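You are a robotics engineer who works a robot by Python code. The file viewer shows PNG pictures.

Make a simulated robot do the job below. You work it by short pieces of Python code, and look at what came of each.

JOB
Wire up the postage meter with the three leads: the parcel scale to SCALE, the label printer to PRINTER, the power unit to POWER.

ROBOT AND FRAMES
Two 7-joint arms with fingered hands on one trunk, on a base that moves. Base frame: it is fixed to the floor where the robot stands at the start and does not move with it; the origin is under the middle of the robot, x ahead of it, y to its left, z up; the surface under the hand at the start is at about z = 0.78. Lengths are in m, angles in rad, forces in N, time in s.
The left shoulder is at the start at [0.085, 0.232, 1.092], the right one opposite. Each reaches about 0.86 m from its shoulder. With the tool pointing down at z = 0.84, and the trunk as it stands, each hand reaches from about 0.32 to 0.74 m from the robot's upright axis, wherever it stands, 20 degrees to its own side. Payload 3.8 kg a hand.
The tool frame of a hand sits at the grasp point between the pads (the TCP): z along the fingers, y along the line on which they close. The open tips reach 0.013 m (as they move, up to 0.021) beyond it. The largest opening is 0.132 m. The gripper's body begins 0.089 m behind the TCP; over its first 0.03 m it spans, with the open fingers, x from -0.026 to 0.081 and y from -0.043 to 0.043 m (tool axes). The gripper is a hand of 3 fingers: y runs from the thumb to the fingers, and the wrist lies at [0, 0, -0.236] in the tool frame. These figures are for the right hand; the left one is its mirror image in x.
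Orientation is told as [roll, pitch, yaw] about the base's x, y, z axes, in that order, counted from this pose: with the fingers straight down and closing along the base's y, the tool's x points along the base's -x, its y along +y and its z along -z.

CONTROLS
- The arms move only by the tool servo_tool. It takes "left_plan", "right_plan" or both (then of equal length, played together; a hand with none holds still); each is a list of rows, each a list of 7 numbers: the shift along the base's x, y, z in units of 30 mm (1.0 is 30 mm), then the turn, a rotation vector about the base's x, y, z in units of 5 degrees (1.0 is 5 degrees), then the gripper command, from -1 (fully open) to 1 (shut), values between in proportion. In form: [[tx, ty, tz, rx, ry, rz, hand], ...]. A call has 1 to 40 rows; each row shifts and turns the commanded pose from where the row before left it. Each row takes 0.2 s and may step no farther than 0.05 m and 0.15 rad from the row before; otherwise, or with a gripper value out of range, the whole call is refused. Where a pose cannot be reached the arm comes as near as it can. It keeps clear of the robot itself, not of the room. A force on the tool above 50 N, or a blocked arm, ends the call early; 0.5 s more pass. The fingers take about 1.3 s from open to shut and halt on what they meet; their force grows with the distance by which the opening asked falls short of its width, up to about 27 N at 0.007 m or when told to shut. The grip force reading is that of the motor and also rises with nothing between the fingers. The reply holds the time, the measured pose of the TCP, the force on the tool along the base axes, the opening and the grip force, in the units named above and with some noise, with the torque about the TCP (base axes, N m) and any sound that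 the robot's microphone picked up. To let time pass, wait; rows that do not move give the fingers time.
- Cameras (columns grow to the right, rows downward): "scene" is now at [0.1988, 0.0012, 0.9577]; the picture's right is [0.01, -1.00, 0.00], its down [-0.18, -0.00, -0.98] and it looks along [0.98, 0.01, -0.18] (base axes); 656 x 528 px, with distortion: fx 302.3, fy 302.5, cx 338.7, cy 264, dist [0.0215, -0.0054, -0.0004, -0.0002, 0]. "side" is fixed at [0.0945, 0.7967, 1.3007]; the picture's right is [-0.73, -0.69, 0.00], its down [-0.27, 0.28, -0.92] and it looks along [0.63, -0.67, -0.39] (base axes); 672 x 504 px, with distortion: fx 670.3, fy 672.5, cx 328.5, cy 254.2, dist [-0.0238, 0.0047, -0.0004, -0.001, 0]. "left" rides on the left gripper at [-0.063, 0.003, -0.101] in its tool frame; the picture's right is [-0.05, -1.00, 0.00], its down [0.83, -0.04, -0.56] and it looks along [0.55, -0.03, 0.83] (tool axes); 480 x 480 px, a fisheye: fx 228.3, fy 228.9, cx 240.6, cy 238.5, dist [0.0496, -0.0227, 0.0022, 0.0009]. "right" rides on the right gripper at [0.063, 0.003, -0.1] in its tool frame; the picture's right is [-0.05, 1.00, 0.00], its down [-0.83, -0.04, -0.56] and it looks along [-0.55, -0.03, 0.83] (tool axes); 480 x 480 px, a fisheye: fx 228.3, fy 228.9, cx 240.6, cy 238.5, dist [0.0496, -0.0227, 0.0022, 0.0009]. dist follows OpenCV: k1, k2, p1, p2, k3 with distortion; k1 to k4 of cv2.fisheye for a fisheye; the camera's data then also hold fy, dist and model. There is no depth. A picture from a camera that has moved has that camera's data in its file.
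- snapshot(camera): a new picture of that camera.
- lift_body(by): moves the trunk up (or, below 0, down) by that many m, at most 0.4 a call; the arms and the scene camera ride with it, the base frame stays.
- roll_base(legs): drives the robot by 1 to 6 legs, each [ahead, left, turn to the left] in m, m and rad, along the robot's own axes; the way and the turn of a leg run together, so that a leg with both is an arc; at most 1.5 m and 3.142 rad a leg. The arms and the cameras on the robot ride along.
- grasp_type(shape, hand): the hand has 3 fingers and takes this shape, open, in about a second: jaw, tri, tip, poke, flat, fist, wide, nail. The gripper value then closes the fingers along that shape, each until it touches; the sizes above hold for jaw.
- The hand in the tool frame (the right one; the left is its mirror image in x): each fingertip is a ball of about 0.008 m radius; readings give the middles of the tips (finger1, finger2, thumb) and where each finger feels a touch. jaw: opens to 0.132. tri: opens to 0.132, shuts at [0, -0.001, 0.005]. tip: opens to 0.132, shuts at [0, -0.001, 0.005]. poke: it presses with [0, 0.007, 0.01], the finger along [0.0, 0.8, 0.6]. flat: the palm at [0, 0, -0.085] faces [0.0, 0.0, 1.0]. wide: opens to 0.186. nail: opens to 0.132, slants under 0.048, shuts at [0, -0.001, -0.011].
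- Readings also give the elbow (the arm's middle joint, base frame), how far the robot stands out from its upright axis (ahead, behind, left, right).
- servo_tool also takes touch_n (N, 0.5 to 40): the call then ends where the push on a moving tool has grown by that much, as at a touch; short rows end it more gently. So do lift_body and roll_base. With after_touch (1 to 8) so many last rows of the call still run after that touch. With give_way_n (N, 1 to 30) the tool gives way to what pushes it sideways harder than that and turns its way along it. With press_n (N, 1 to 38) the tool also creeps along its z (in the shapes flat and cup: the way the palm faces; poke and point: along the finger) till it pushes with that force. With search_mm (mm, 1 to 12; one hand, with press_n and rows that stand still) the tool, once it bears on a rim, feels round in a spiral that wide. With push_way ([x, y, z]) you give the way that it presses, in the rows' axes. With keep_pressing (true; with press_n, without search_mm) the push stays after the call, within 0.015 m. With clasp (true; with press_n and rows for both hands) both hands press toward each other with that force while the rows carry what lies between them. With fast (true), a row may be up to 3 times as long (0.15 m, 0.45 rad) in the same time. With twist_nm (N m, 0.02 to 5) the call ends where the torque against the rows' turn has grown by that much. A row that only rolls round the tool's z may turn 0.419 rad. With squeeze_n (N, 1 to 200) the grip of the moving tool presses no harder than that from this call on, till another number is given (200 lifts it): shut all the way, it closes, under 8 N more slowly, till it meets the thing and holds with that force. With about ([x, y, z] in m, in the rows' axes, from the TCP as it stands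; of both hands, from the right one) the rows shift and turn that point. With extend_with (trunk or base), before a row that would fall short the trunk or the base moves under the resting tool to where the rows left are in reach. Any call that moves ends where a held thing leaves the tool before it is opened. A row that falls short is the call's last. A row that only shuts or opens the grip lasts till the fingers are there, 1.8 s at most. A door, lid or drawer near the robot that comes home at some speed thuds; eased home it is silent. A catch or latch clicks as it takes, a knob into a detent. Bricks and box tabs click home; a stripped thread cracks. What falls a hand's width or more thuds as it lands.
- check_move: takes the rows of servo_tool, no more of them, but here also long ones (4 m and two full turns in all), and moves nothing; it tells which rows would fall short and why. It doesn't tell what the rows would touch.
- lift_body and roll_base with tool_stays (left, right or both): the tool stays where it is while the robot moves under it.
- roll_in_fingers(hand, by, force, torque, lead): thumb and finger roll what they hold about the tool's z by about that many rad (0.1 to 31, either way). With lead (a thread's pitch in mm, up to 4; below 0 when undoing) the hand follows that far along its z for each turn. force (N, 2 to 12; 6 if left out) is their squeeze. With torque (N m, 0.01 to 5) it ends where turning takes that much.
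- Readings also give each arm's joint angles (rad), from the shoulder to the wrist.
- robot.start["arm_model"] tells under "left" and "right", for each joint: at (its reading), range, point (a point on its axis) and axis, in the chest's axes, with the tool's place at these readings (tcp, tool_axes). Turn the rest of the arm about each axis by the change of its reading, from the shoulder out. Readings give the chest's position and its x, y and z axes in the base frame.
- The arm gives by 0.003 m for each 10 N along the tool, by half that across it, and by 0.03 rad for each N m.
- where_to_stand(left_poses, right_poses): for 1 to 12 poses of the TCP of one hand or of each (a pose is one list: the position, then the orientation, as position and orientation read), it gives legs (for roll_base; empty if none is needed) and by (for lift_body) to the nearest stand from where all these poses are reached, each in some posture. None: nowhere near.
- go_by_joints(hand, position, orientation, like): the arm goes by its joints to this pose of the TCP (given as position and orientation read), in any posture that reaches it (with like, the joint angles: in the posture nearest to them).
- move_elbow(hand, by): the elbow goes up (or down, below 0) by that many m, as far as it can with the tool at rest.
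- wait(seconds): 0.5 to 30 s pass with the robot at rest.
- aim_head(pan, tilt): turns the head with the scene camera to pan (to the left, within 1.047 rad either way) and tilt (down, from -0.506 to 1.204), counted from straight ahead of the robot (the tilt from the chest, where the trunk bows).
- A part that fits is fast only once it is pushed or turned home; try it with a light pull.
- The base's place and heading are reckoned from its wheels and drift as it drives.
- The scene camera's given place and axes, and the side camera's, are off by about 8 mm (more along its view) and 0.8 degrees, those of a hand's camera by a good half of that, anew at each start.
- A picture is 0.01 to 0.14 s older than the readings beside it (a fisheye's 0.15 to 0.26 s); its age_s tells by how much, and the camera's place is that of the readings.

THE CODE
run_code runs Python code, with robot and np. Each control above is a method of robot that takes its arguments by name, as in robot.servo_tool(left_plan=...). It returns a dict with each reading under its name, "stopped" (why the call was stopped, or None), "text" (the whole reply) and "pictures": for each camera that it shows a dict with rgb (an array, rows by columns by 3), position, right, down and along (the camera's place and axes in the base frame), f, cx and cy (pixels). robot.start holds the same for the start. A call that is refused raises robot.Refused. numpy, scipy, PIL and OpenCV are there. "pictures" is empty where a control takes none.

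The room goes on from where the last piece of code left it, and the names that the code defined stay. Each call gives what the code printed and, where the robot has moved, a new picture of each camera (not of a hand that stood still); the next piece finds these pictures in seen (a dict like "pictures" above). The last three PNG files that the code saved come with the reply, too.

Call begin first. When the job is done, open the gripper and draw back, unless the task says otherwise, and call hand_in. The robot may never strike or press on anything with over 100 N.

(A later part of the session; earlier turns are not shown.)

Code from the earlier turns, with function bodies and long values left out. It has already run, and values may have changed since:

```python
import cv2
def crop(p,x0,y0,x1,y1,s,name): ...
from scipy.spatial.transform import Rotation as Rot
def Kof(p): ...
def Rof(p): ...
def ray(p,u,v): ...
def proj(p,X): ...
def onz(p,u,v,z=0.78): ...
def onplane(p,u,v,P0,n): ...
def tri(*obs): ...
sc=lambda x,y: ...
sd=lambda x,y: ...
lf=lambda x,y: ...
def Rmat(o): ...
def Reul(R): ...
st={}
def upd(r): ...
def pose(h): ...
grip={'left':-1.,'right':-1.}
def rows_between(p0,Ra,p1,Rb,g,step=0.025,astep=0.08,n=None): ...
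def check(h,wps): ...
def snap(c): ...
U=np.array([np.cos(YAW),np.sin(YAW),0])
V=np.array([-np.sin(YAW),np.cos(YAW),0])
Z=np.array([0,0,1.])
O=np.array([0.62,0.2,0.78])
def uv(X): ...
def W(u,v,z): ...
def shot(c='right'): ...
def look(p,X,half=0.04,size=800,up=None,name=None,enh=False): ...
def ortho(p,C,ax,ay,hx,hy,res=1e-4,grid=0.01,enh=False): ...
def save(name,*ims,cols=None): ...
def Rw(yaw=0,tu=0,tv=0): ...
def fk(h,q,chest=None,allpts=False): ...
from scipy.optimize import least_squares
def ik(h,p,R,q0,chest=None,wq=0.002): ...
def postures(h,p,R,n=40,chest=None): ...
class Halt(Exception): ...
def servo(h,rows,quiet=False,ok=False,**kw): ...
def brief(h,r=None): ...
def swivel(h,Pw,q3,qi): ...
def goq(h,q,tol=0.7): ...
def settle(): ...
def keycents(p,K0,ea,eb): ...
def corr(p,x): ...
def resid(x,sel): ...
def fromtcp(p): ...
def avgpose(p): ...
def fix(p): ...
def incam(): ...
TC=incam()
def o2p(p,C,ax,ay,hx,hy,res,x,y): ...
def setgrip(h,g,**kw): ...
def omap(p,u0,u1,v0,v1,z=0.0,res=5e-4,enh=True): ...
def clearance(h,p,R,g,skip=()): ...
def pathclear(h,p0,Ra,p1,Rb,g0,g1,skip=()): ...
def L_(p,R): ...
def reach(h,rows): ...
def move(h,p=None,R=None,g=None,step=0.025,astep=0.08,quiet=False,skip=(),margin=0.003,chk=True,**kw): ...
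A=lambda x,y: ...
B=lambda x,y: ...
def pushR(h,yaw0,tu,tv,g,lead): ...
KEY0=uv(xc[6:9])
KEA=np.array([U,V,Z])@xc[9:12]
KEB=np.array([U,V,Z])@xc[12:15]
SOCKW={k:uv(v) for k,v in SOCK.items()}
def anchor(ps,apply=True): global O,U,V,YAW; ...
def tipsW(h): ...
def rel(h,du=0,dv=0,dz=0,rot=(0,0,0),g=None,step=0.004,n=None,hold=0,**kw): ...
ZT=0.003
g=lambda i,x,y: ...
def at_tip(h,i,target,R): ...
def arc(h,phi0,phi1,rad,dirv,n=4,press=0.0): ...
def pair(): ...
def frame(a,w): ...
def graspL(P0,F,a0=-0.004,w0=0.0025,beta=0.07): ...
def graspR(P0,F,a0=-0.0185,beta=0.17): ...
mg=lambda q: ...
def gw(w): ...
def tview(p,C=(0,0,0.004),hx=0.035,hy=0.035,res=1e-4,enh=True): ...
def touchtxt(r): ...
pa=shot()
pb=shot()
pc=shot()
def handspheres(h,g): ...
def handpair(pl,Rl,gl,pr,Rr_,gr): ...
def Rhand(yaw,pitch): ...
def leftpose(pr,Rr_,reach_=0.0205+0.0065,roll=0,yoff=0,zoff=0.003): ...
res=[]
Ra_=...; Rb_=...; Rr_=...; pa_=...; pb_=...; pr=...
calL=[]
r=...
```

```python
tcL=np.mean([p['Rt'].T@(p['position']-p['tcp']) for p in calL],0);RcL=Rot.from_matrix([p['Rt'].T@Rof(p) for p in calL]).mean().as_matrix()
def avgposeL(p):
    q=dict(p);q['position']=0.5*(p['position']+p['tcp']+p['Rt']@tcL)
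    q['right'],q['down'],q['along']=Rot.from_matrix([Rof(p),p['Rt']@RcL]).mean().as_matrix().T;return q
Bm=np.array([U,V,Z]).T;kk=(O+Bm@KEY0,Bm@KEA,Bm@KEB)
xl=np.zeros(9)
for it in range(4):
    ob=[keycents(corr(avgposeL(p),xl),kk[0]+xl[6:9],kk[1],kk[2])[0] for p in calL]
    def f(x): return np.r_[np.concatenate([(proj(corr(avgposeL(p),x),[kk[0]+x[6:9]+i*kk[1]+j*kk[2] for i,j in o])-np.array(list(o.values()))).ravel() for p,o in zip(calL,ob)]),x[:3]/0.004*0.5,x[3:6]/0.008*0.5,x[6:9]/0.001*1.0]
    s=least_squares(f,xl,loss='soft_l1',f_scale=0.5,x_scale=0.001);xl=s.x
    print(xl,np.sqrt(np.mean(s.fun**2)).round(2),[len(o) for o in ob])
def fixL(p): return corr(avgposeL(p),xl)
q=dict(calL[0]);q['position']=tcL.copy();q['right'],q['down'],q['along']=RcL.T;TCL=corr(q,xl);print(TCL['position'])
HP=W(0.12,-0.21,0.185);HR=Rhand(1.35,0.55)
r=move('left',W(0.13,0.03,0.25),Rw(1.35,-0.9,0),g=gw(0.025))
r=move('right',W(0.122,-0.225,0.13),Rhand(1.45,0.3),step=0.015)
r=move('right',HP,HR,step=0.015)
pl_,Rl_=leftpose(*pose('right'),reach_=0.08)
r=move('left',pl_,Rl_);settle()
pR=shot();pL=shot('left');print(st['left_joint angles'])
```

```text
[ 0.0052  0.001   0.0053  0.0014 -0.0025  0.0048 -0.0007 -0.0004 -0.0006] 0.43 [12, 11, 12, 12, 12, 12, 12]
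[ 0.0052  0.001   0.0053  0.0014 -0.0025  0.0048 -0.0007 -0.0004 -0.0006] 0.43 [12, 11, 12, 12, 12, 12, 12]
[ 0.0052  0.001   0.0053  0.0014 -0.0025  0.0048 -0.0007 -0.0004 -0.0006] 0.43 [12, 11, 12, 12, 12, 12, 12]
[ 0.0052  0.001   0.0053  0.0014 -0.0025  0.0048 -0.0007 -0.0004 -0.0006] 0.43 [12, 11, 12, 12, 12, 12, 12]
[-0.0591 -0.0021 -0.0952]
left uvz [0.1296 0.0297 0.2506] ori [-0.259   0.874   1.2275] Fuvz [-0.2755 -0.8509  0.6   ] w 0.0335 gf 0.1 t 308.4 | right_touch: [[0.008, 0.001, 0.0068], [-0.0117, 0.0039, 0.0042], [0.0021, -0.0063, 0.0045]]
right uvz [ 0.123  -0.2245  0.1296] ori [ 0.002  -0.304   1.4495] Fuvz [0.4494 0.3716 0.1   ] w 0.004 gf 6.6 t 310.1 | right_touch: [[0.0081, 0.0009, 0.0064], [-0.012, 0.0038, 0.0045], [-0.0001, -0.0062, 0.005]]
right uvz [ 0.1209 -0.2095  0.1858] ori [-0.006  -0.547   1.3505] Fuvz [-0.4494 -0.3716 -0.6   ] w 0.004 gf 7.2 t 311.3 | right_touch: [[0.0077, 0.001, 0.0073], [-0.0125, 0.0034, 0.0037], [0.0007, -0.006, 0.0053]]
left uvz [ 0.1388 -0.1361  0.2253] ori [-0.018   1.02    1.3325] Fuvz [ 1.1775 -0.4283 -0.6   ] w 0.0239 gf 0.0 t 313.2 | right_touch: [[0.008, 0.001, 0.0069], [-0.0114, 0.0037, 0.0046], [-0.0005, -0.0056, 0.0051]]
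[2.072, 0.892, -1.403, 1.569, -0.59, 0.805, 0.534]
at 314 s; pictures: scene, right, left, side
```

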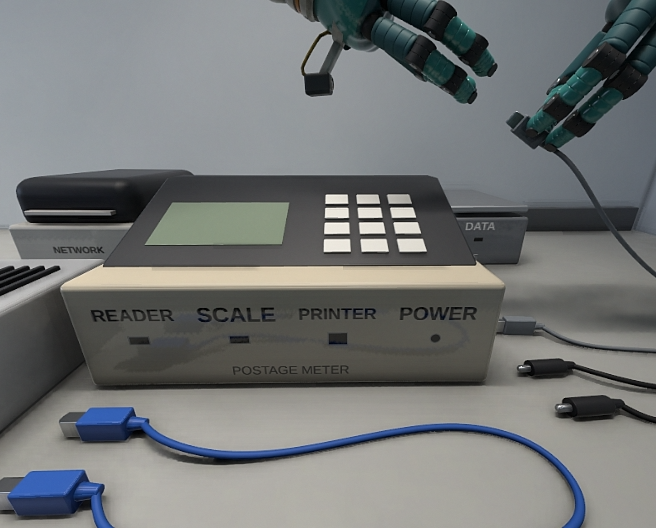

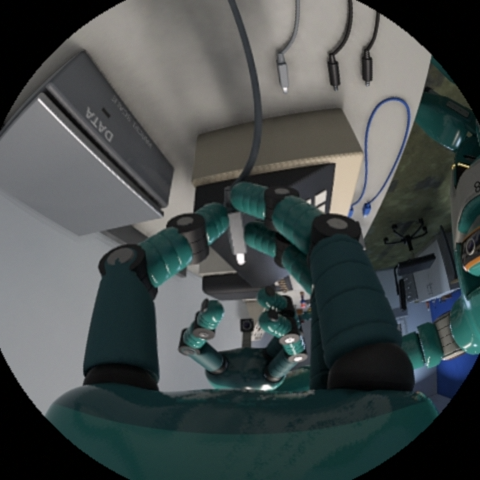

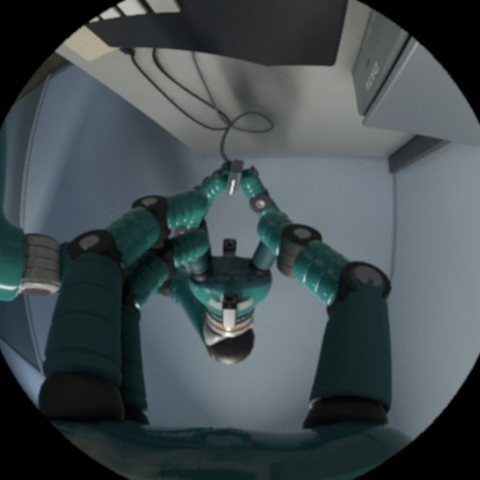

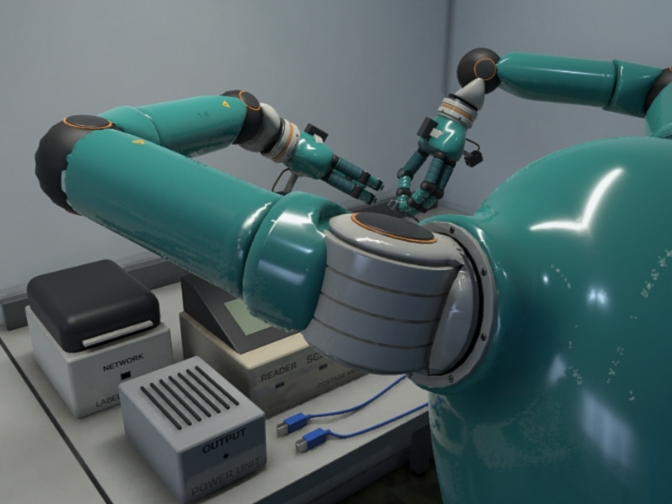

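```python
pS=snap('scene')
def darkcent(p,X,hx=0.012,hy=0.008,ax=None):
    res=1e-4;im=ortho(p,X,-V,Z,hx,hy,res=res,grid=0).astype(float).mean(2)
    bg=np.median(np.r_[im[0],im[-1],im[:,0],im[:,-1]]);lo=np.percentile(im,3)
    m=np.clip((bg-im)/(bg-lo)*4-1.0,0,1);yy,xx=np.mgrid[:im.shape[0],:im.shape[1]]
    cx_,cy_=(m*xx).sum()/m.sum(),(m*yy).sum()/m.sum()
    return proj(p,X-(cx_-im.shape[1]/2)*res*V-(cy_-im.shape[0]/2)*res*Z)
pts=[(W(*SOCKW['scale']),(239,340)),(W(*SOCKW['printer']),(337.5,339.5)),(W(*SOCKW['power']),(435,338)),(W(*SOCKW['data']),(478.5,240)),(W(0.006,0.12,0.0417),(139,341.5)),
     (kk[0],(392.5,247)),(kk[0]+2*kk[1],(336,247)),(kk[0]+3*kk[2],(387,199)),(kk[0]+2*kk[1]+3*kk[2],(336,199))]
pts[5]=(kk[0],(412,247));pts[7]=(kk[0]+3*kk[2],(400,199))
s=least_squares(lambda x:np.r_[np.concatenate([proj(corr(pS,x),X)-np.array(u_) for X,u_ in pts]),x[:3]/0.01,x[3:]/0.015],np.zeros(6),x_scale=0.001);xs=s.x;print(xs,s.fun.round(1))
o=keycents(corr(pS,xs),*kk)[0]
pts=[(X,darkcent(corr(pS,xs),X)) for X,_ in pts[:5]]+[(kk[0]+i*kk[1]+j*kk[2],v) for (i,j),v in o.items()]
s=least_squares(lambda x:np.r_[np.concatenate([proj(corr(pS,x),X)-np.array(u_) for X,u_ in pts]),x[:3]/0.01*.5,x[3:]/0.015*.5],xs,x_scale=0.001,loss='soft_l1');xs=s.x;print(xs,s.fun.round(1))
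def fixS(p): return corr(p,xs)
PL={'usb':dict(bw=0.016,bn=0.008,bl=0.026,tw=0.012,tn=0.0045,tl=0.0105,rl=0.012),'rj':dict(bw=0.016,bn=0.012,bl=0.026,tw=0.0117,tn=0.008,tl=0.0125,rl=0.012),'dc':dict(bw=0.010,bn=0.010,bl=0.026,tw=0.0055,tn=0.0055,tl=0.0095,rl=0.012)}
def wire(kind):
    d=PL[kind];E=[]
    for a0,a1,w,n in((-d['bl'],0,d['bw']/2,d['bn']/2),(0,d['tl'],d['tw']/2,d['tn']/2)):
        c=[(w,n),(w,-n),(-w,-n),(-w,n)]
        for i in range(4):
            E+=[((a0,*c[i]),(a1,*c[i])),((a0,*c[i]),(a0,*c[(i+1)%4])),((a1,*c[i]),(a1,*c[(i+1)%4]))]
    E.append(((-d['bl'],0,0),(-d['bl']-d['rl'],0,0)))
    return np.array(E)
class View:
    def __init__(s,p,X,half=0.03,size=600,up=None,enh=True):
        s.p=p;s.X=np.array(X);s.half=half;s.size=size
        o=np.array(p['position']);a=s.X-o;s.d=np.linalg.norm(a);s.a=a/s.d
        upv=Z if up is None else np.array(up)
        s.r=np.cross(s.a,upv);s.r/=np.linalg.norm(s.r);s.dn=np.cross(s.a,s.r)
        s.im=np.ascontiguousarray(look(p,X,half,size,upv,enh=enh))
    def px(s,Q):
        Q=np.atleast_2d(Q)-s.p['position'];k=s.d/(Q@s.a)*s.size/2/s.half
        return np.stack([(Q@s.r)*k,(Q@s.dn)*k],1)+s.size/2-0.5
    def obs(s,x,y):
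        Q=s.X+((x+.5-s.size/2)*s.r+(y+.5-s.size/2)*s.dn)*2*s.half/s.size
        return (s.p,*proj(s.p,Q))
    def drawn(s,P0,F,kind,col=(255,0,0)):
        im=s.im.copy()
        for e in wire(kind):
            q=s.px(P0+e@F.T);cv2.line(im,tuple((q[0]*16).astype(int)),tuple((q[1]*16).astype(int)),col,1,cv2.LINE_AA,4)
        return im
pr_,Rr_=pose('right')
P0=pr_+Rr_@np.array([-0.0216,0.0002,0.008]);F=frame(Rr_@np.array([-1,0.08,0]),-Rr_[:,2])
C=P0-F[:,0]*0.008
vs=[View(fix(pR),C,up=F[:,0]),View(fixL(pL),C,up=F[:,1]),View(fixS(pS),C,up=F[:,1])]
save('a.png',*[v.im for v in vs],*[v.drawn(P0,F,'usb') for v in vs],cols=3)
```

```text
[-0.0055 -0.0003 -0.0177 -0.0093  0.0087  0.0062] [-0.3  0.2 -0.1  0.3  0.3  1.4  0.1 -0.   0.2 -0.2 -0.8 -1.5  0.8 -1.2 -0.9  0.4  0.5  0.6 -0.6 -0.  -1.8 -0.6  0.6  0.4]
[-0.006   0.0002 -0.018  -0.011   0.011   0.0079] [-0.2  0.   0.1  0.1  0.1  0.  -0.  -0.1  0.  -0.2 -0.  -0.3 -0.1 -0.1  0.  -0.   0.1 -0.  -0.  -0.   0.   0.1  0.   0.   0.1  0.   0.   0.1  0.   0.1 -0.1
  0.1  0.   0.2 -0.3  0.  -0.9 -0.4  0.4  0.3]
at 314 s; pictures: a.png
```

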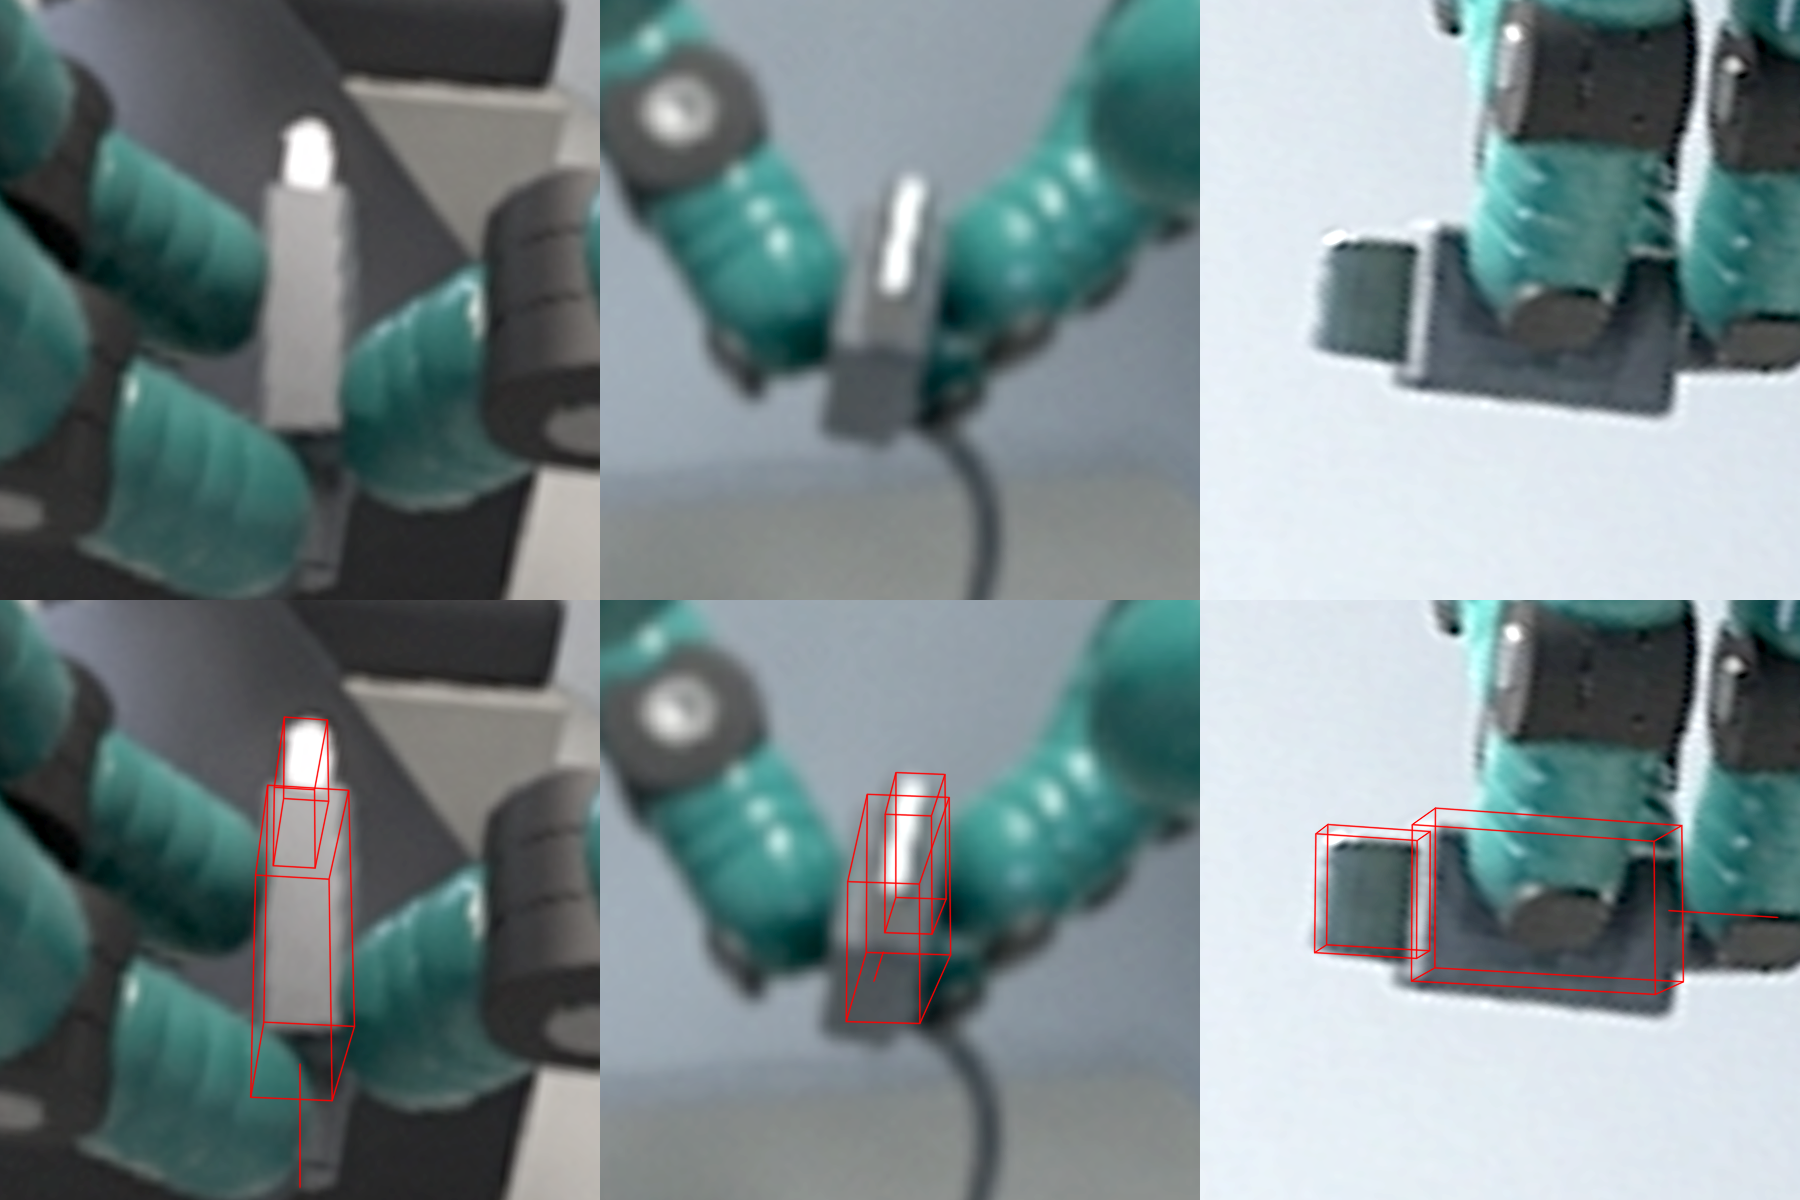

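```python
def fitplug(P0,F,obs,prior=(0.004,0.15)):
    def f(x):
        Fn=F@Rot.from_rotvec(x[3:]).as_matrix();Pn=P0+x[:3]
        return np.r_[np.concatenate([(v.px(Pn+Fn@(np.array(m)*1e-3))[0]-np.array(px))*2*v.half/v.size/0.0005 for v,m,px in obs]),x[:3]/prior[0],x[3:]/prior[1]]
    s=least_squares(f,np.zeros(6),x_scale=[.001]*3+[.05]*3,loss='soft_l1')
    print('fit shift',(F.T@s.x[:3]*1000).round(1),'turn a,w,n',np.degrees(s.x[3:]).round(1),'res mm',(s.fun[:-6]*0.5).round(1))
    return P0+s.x[:3],F@Rot.from_rotvec(s.x[3:]).as_matrix()
def intool(h,P0,F):
    p,R=pose(h);return R.T@(P0-p),R.T@F
vR,vL,vS=vs
P0,F=fitplug(P0,F,[(vR,(0,8,-4),(267,186)),(vR,(0,8,4),(345,186)),(vR,(-26,8,-4),(266,428)),(vR,(-26,8,4),(340,431)),(vR,(10.5,5,0),(308,120)),
 (vL,(0,-8,4),(235,350)),(vL,(0,-8,-4),(322,352)),(vL,(-26,-8,4),(224,428)),(vL,(10.5,5.5,0),(310,178)),(vL,(10.5,-5.5,0),(295,295)),
 (vS,(0,8,-4),(237,230)),(vS,(0,-8,-4),(222,385)),(vS,(-26,-8,-4),(472,415)),(vS,(-26,8,-4),(480,258))])
print(intool('right',P0,F))
def leftgrasp(P0,F,a0=0.0065,noff=0.0013):
    a,w,n=F.T;z=-a;y=-n;x=np.cross(y,z)
    return P0+a*a0+n*noff-z*0.0045,np.array([x,y,z]).T
pl_,Rl_=leftgrasp(P0,F)
print('pair clearance',handpair(pl_,Rl_,gw(0.018),*pose('right'),0.9))
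setgrip('left',gw(0.018))
r=move('left',pl_+F[:,0]*0.02,Rl_,step=0.01);settle()
print(reach('left',rows_between(*pose('left'),pl_,Rl_,grip['left'],0.005)))
```

```text
fit shift [ 0.6 -0.8  1.4] turn a,w,n [-10.   -0.9   2.6] res mm [-0.1  0.6  0.2  0.4 -0.8  0.5  0.7  0.   0.2  0.4  0.3 -0.2 -0.   1.2  0.   0.1  0.5  0.3 -0.1 -0.4 -0.5 -0.6 -0.6  0.  -0.7 -0.5 -0.1 -0.6]
(array([-0.0223, -0.0011,  0.0088]), array([[-0.9966,  0.0576, -0.0582],
       [ 0.0672,  0.1694, -0.9833],
       [-0.0467, -0.9839, -0.1727]]))
pair clearance -0.002501429986482947
left uvz [ 0.1274 -0.1605  0.2086] ori [-0.312   0.948   1.0535] Fuvz [ 0.2127 -0.0689 -0.4   ] w 0.0189 gf 0.0 t 315.7 | right_touch: [[0.0078, 0.0005, 0.0072], [-0.0118, 0.0035, 0.0041], [0.0003, -0.006, 0.0051]]
every row is in reach
left fingertips at the last pose, as now bent (base frame): [[0.716, 0.012, 0.961], [0.706, 0.002, 0.98], [0.742, -0.006, 0.977]]
at 316 s; pictures: scene, left, side
```

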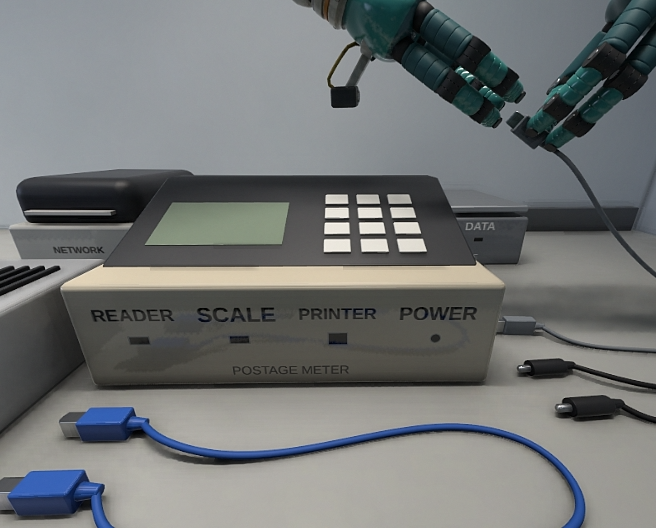

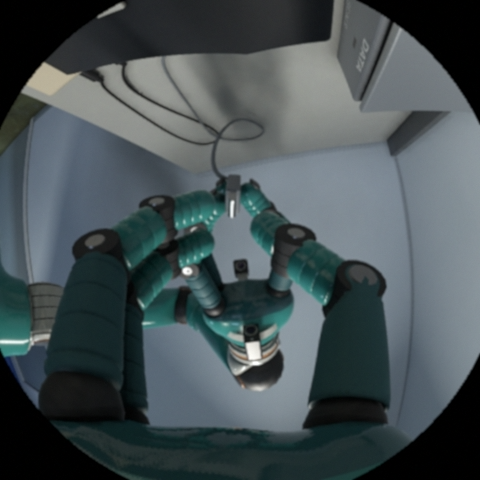

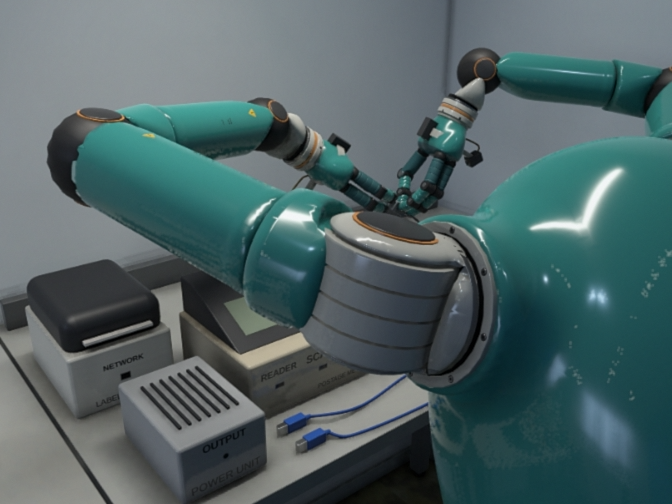

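```python
def tipsdraw(v,im,h):
    p,R=pose(h)
    for t in st[h+'_fingertips']:
        X=p+R@np.array(t);q=v.px(X)[0];rad=0.008/((X-v.p['position'])@v.a)*v.d*v.size/2/v.half
        cv2.circle(im,(int(q[0]),int(q[1])),int(rad),(255,255,0),1,cv2.LINE_AA)
    return im
def three(P0,F,kind,cams=('right','left','scene'),half=0.03,name='a.png',up=None,hands=('left',)):
    C=P0-F[:,0]*0.008;vs=[]
    for c in cams:
        p={'right':lambda:fix(shot()),'left':lambda:fixL(shot('left')),'scene':lambda:fixS(snap('scene'))}[c]()
        vs.append(View(p,C,half=half,up=(F[:,0] if c=='right' else (up if up is not None else -pose('right')[1][:,2]))))
    ims=[]
    for v in vs:
        im=v.drawn(P0,F,kind)
        for h in hands: im=tipsdraw(v,im,h)
        ims.append(im)
    save(name,*[v.im for v in vs],*ims,cols=len(vs));return vs
setgrip('left',gw(0.011))
r=move('left',pl_,Rl_,step=0.002,touch_n=2,ok=True,chk=False);settle()
print([(F.T@(pose('left')[0]+pose('left')[1]@np.array(t)-P0)*1000).round(1) for t in st['left_fingertips']])
vs=three(P0,F,'usb')
```

```text
left uvz [ 0.1322 -0.1802  0.1959] ori [-0.315   0.942   1.0515] Fuvz [0.4972 1.3903 0.4   ] w 0.0113 gf 0.1 t 320.5 STOPPED: stopped in row 12 (left hand): the force on the tool changed by as much as was asked (hand on the other arm); the commanded pose now lies on the row's line, as far along as the tool got | left_touch: [[-0.0091, 0.0081, 0.0107], [0.0078, 0.0103, 0.0113], -] | right_touch: [[0.0078, 0.0001, 0.0077], [-0.012, 0.0039, 0.0039], [0.0001, -0.0064, 0.0048]] | stopped in row 12 (left hand): the force on the tool changed by as much as was asked (hand on the other arm); the commanded pose now lies on the row's line, as far along as the tool got
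[array([  3.6, -11.9, -10.4]), array([ 4.5, 12.1, -8.4]), array([ 5.3,  0.4, 19.5])]
at 321 s; pictures: scene, left, side, a.png
```

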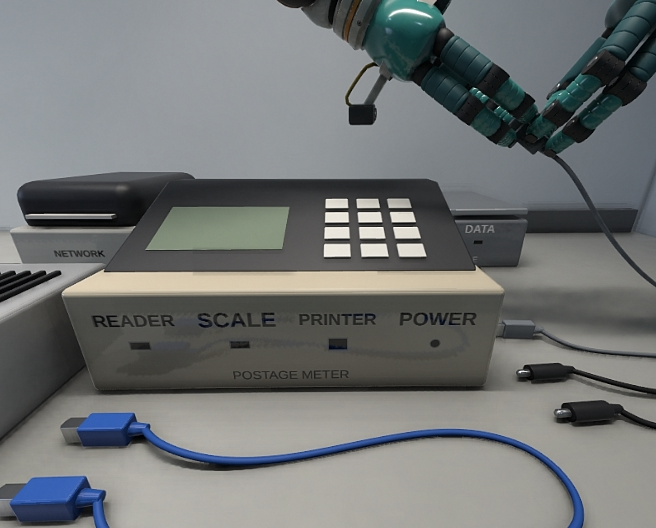

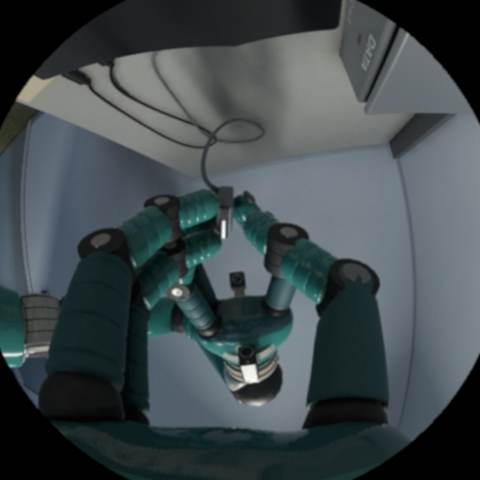

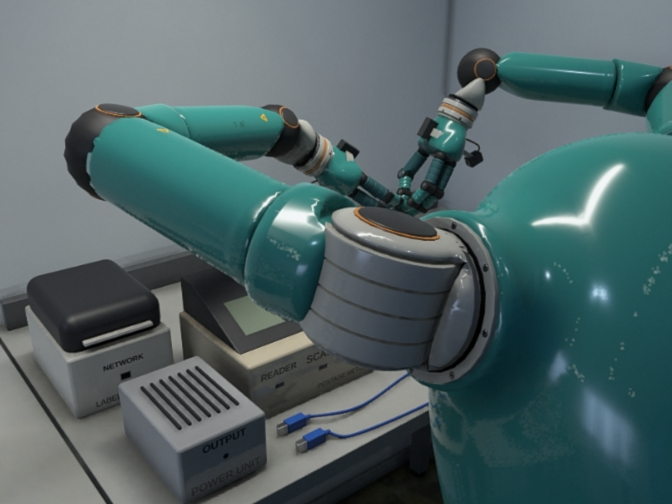

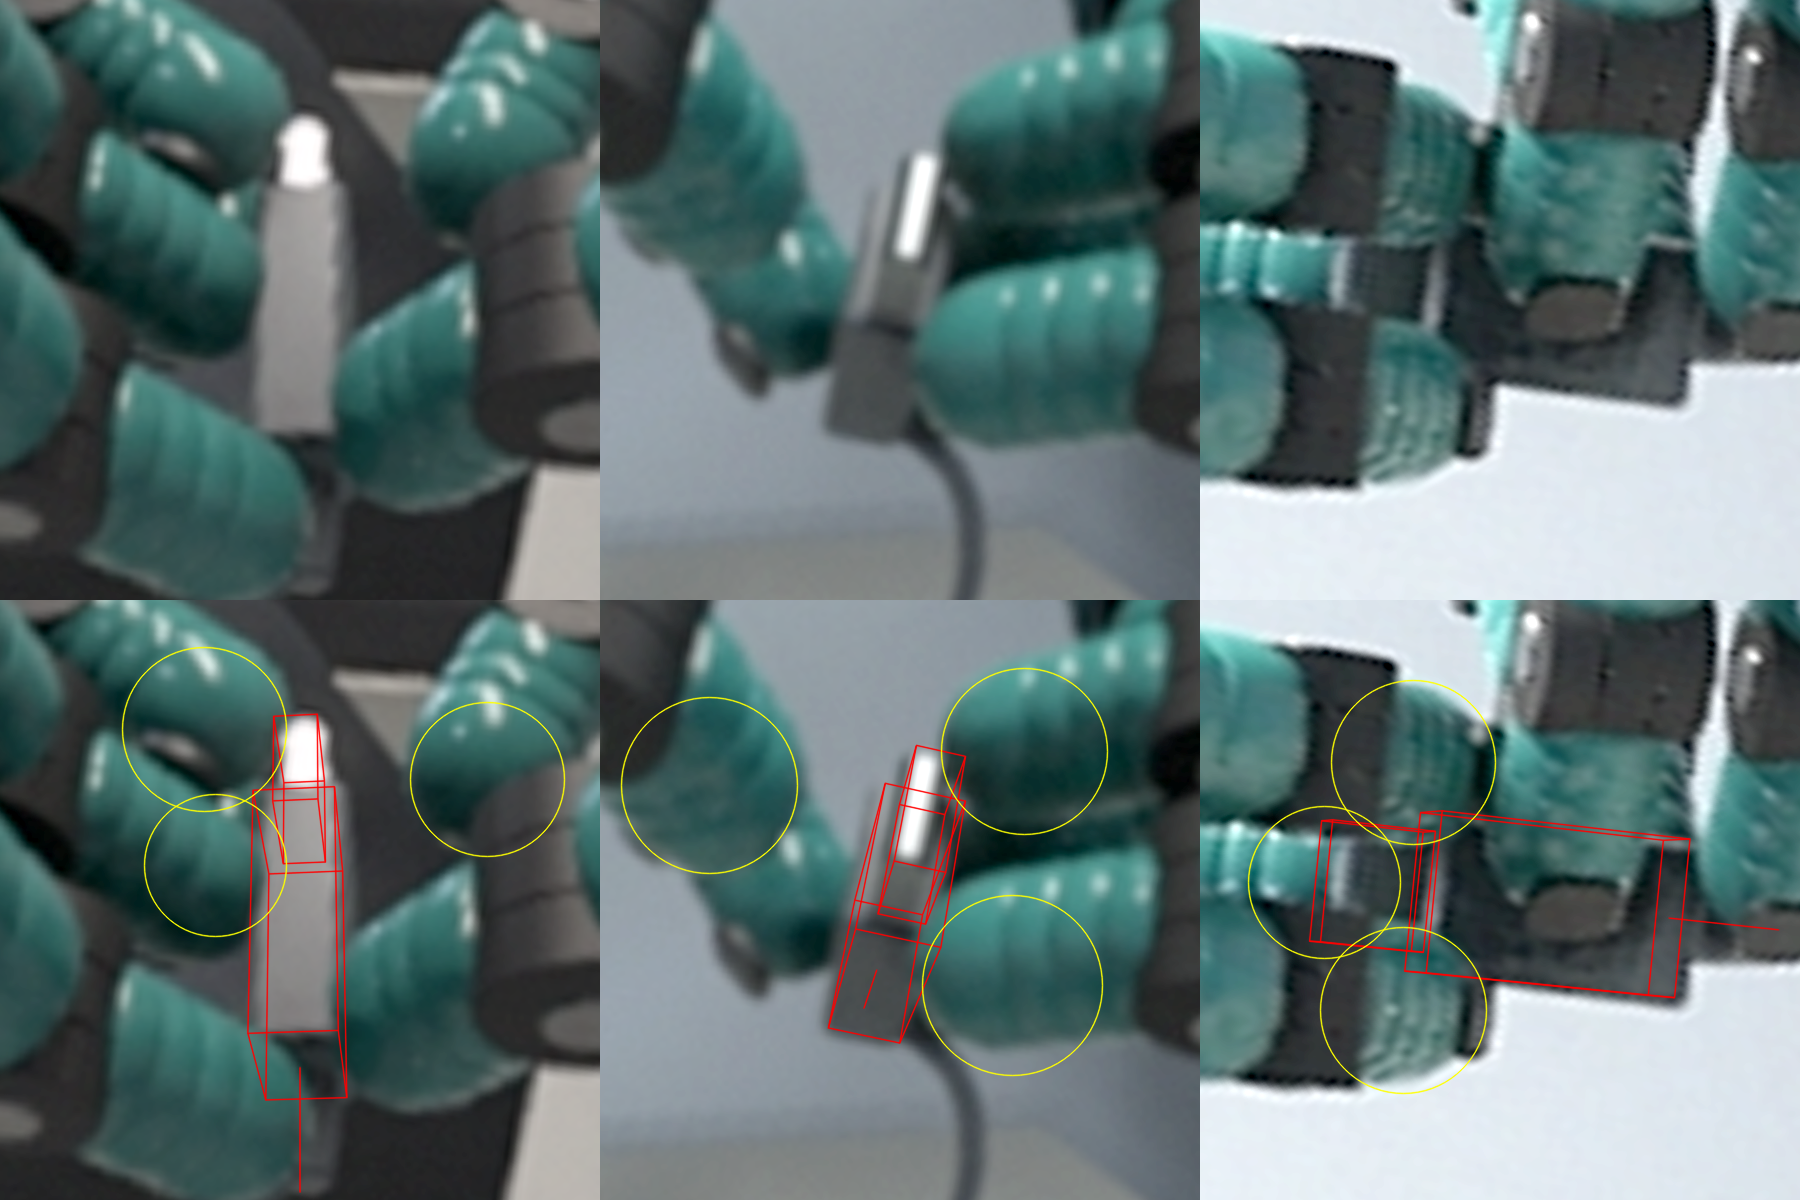

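```python
def nudge(h,d,rv=np.zeros(3),n=None,hold=1,g=None,**kw):
    d=np.array(d,float);rv=np.array(rv,float)
    if g is None:g=grip[h]
    if n is None:n=int(max(1,np.ceil(np.linalg.norm(d)/0.003),np.ceil(np.linalg.norm(rv)/0.05)))
    rows=[list(d/n/0.03)+list(np.degrees(rv)/n/5)+[g] for i in range(n)]+[[0,0,0,0,0,0,g]]*hold
    return servo(h,rows,**kw)
def tipsP(h,P0,F): return [(F.T@(pose(h)[0]+pose(h)[1]@np.array(t)-P0)*1000).round(1).tolist() for t in st[h+'_fingertips']]
r=nudge('left',F@np.array([0.0022,0,-0.003]),hold=2,quiet=True);print(tipsP('left',P0,F))
r=setgrip('left',1.0,squeeze_n=8);r=nudge('left',[0,0,0],hold=2);print(tipsP('left',P0,F),tipsP('right',P0,F))
vs=three(P0,F,'usb')
```

```text
[[9.2, -10.5, -11.8], [8.7, 12.8, -13.9], [9.2, 1.1, 15.7]]
left uvz [ 0.1287 -0.1759  0.1981] ori [-0.312   0.945   1.0495] Fuvz [-0.8898 -0.135   0.8   ] w 0.0 gf 5.6 t 323.8 | left_mean force: [-0.55, 0.45, -0.31] | left_touch: [[-0.008, 0.0037, 0.0076], [0.0068, 0.0061, 0.0136], [0.0, -0.0008, 0.0054]] | right_mean force: [0.46, -0.04, 0.18] | right_touch: [[0.0084, 0.0013, 0.007], [-0.0117, 0.0046, 0.0034], [-0.0001, -0.0059, 0.0056]]
[[9.4, -11.5, -7.9], [8.4, 12.9, -6.3], [10.3, 1.0, 8.3]] [[-34.0, 6.3, -6.2], [-9.7, 6.7, -10.4], [-22.9, 5.1, 11.7]]
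at 324 s; pictures: scene, left, side, a.png
```

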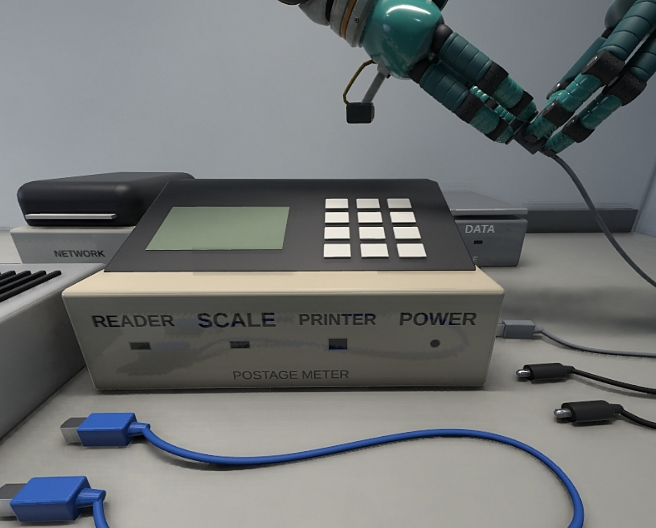

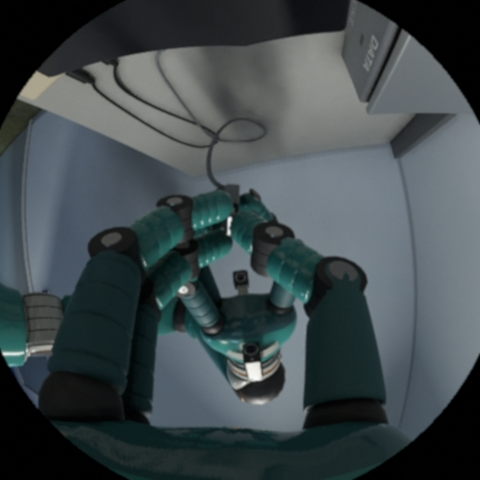

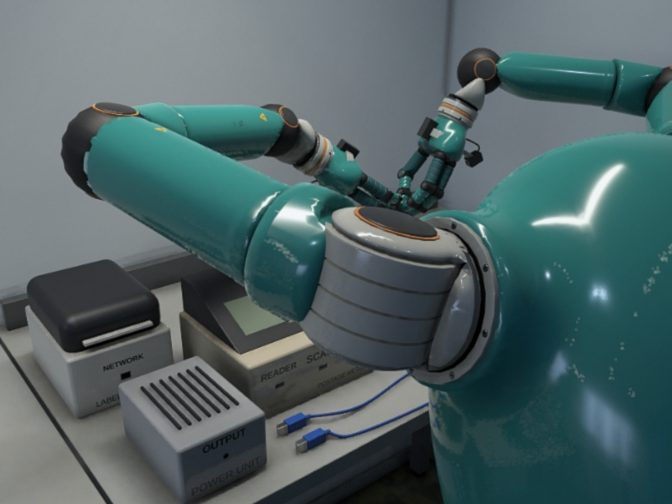

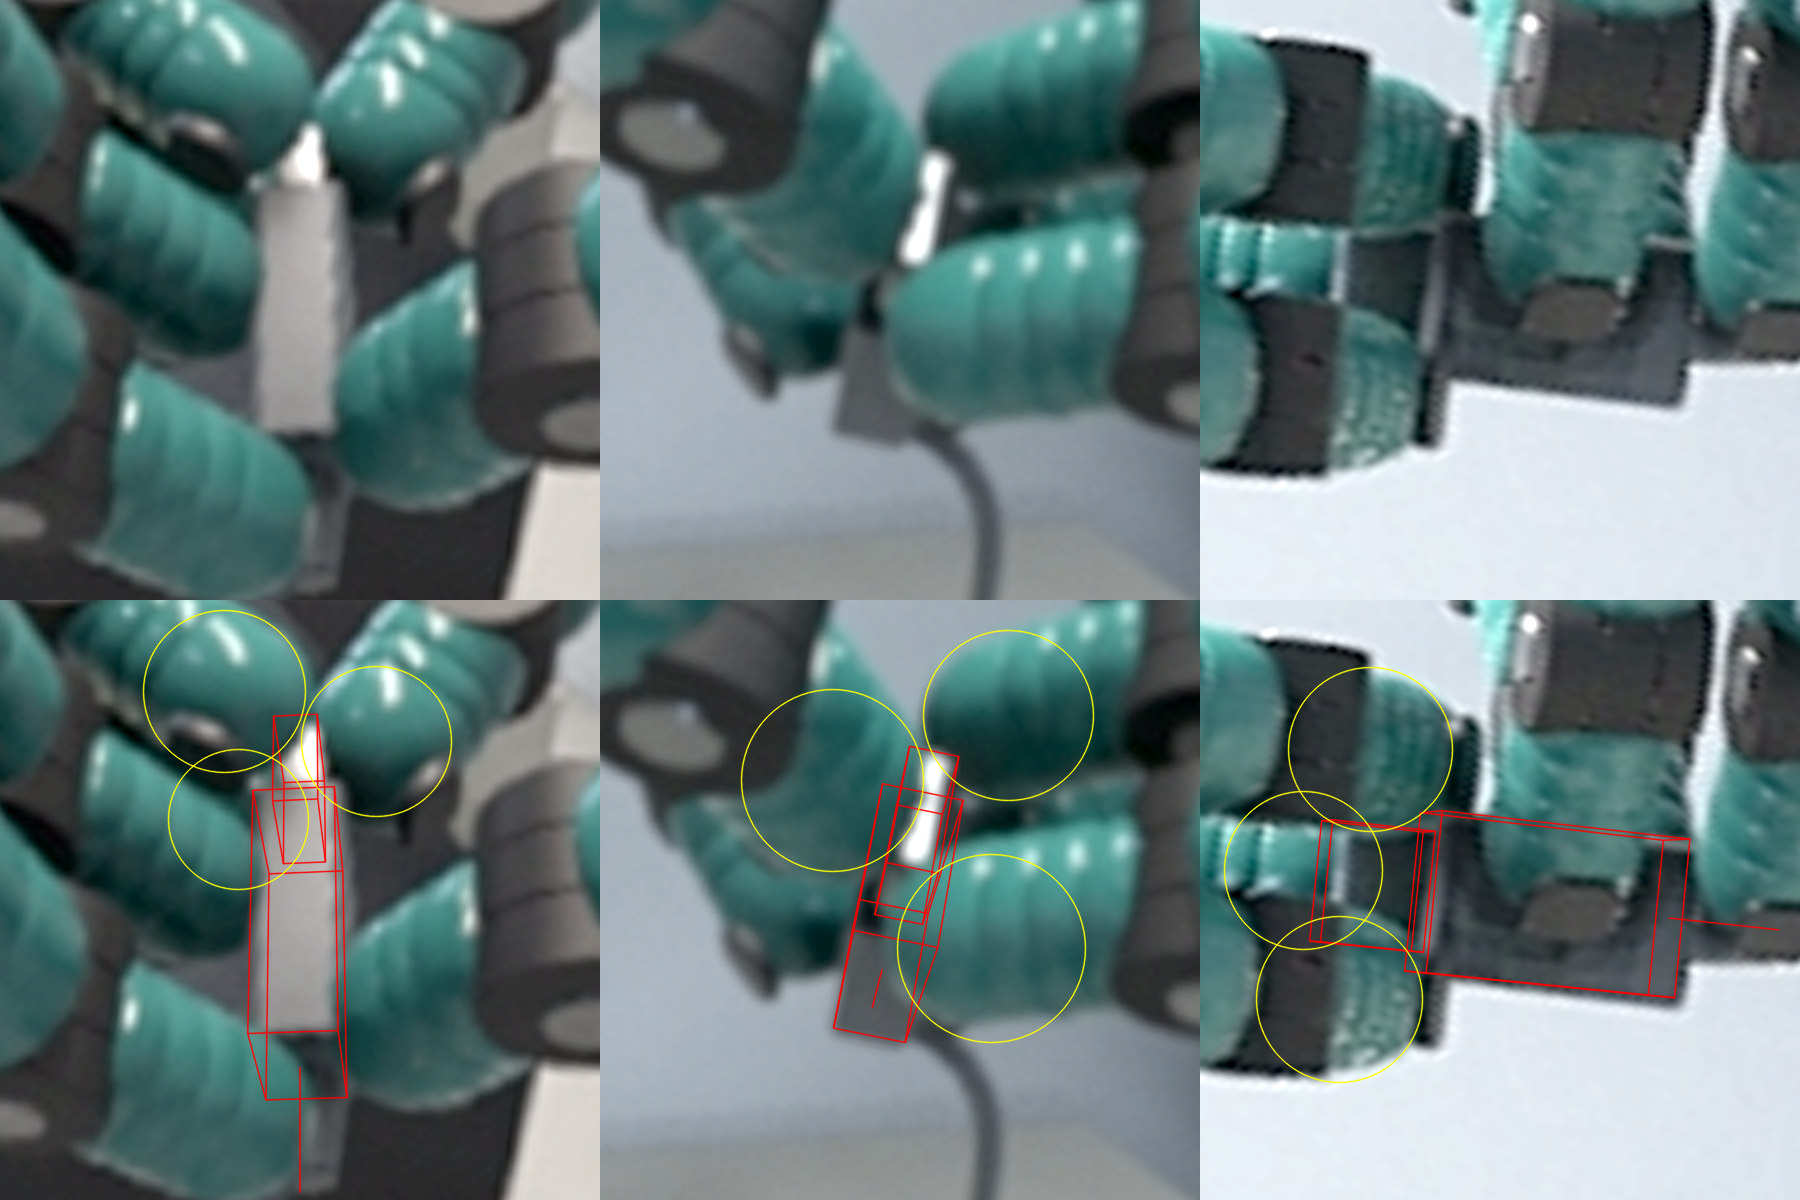

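```python
setgrip('left',gw(0.009))
r=nudge('left',F@np.array([-0.0025,-0.0005,0]),hold=2,quiet=True);print(tipsP('left',P0,F))
tp=np.array(tipsP('left',P0,F)).mean(0)
if abs(tp[0]-6.5)>0.9:
    r=nudge('left',F@np.array([(6.5-tp[0])*1e-3,0,0]),hold=2,quiet=True);print(tipsP('left',P0,F))
r=setgrip('left',1.0,squeeze_n=9);r=nudge('left',[0,0,0],hold=3);print(tipsP('left',P0,F),tipsP('right',P0,F))
vs=three(P0,F,'usb')
```

```text
[[6.1, -11.4, -12.4], [6.1, 12.8, -12.1], [5.7, 0.9, 14.7]]
left uvz [ 0.1287 -0.178   0.1961] ori [-0.314   0.943   1.0525] Fuvz [-0.0422  1.6119 -0.1   ] w 0.0017 gf 9.2 t 327.8 | left_mean force: [-0.43, 1.98, 0.47] | left_touch: [[-0.0078, 0.006, 0.0117], [0.0075, 0.006, 0.0126], [0.0003, -0.0011, 0.0028]] | right_mean force: [0.52, -2.04, -1.1] | right_touch: [[0.0081, -0.0003, 0.0068], [-0.0118, 0.0043, 0.0033], [0.0012, -0.0054, 0.0055]]
[[7.2, -11.9, -7.9], [6.7, 12.4, -6.9], [8.6, 0.5, 7.4]] [[-33.9, 7.9, -6.1], [-10.1, 6.8, -10.3], [-23.3, 5.3, 11.9]]
at 328 s; pictures: scene, side, a.png
```

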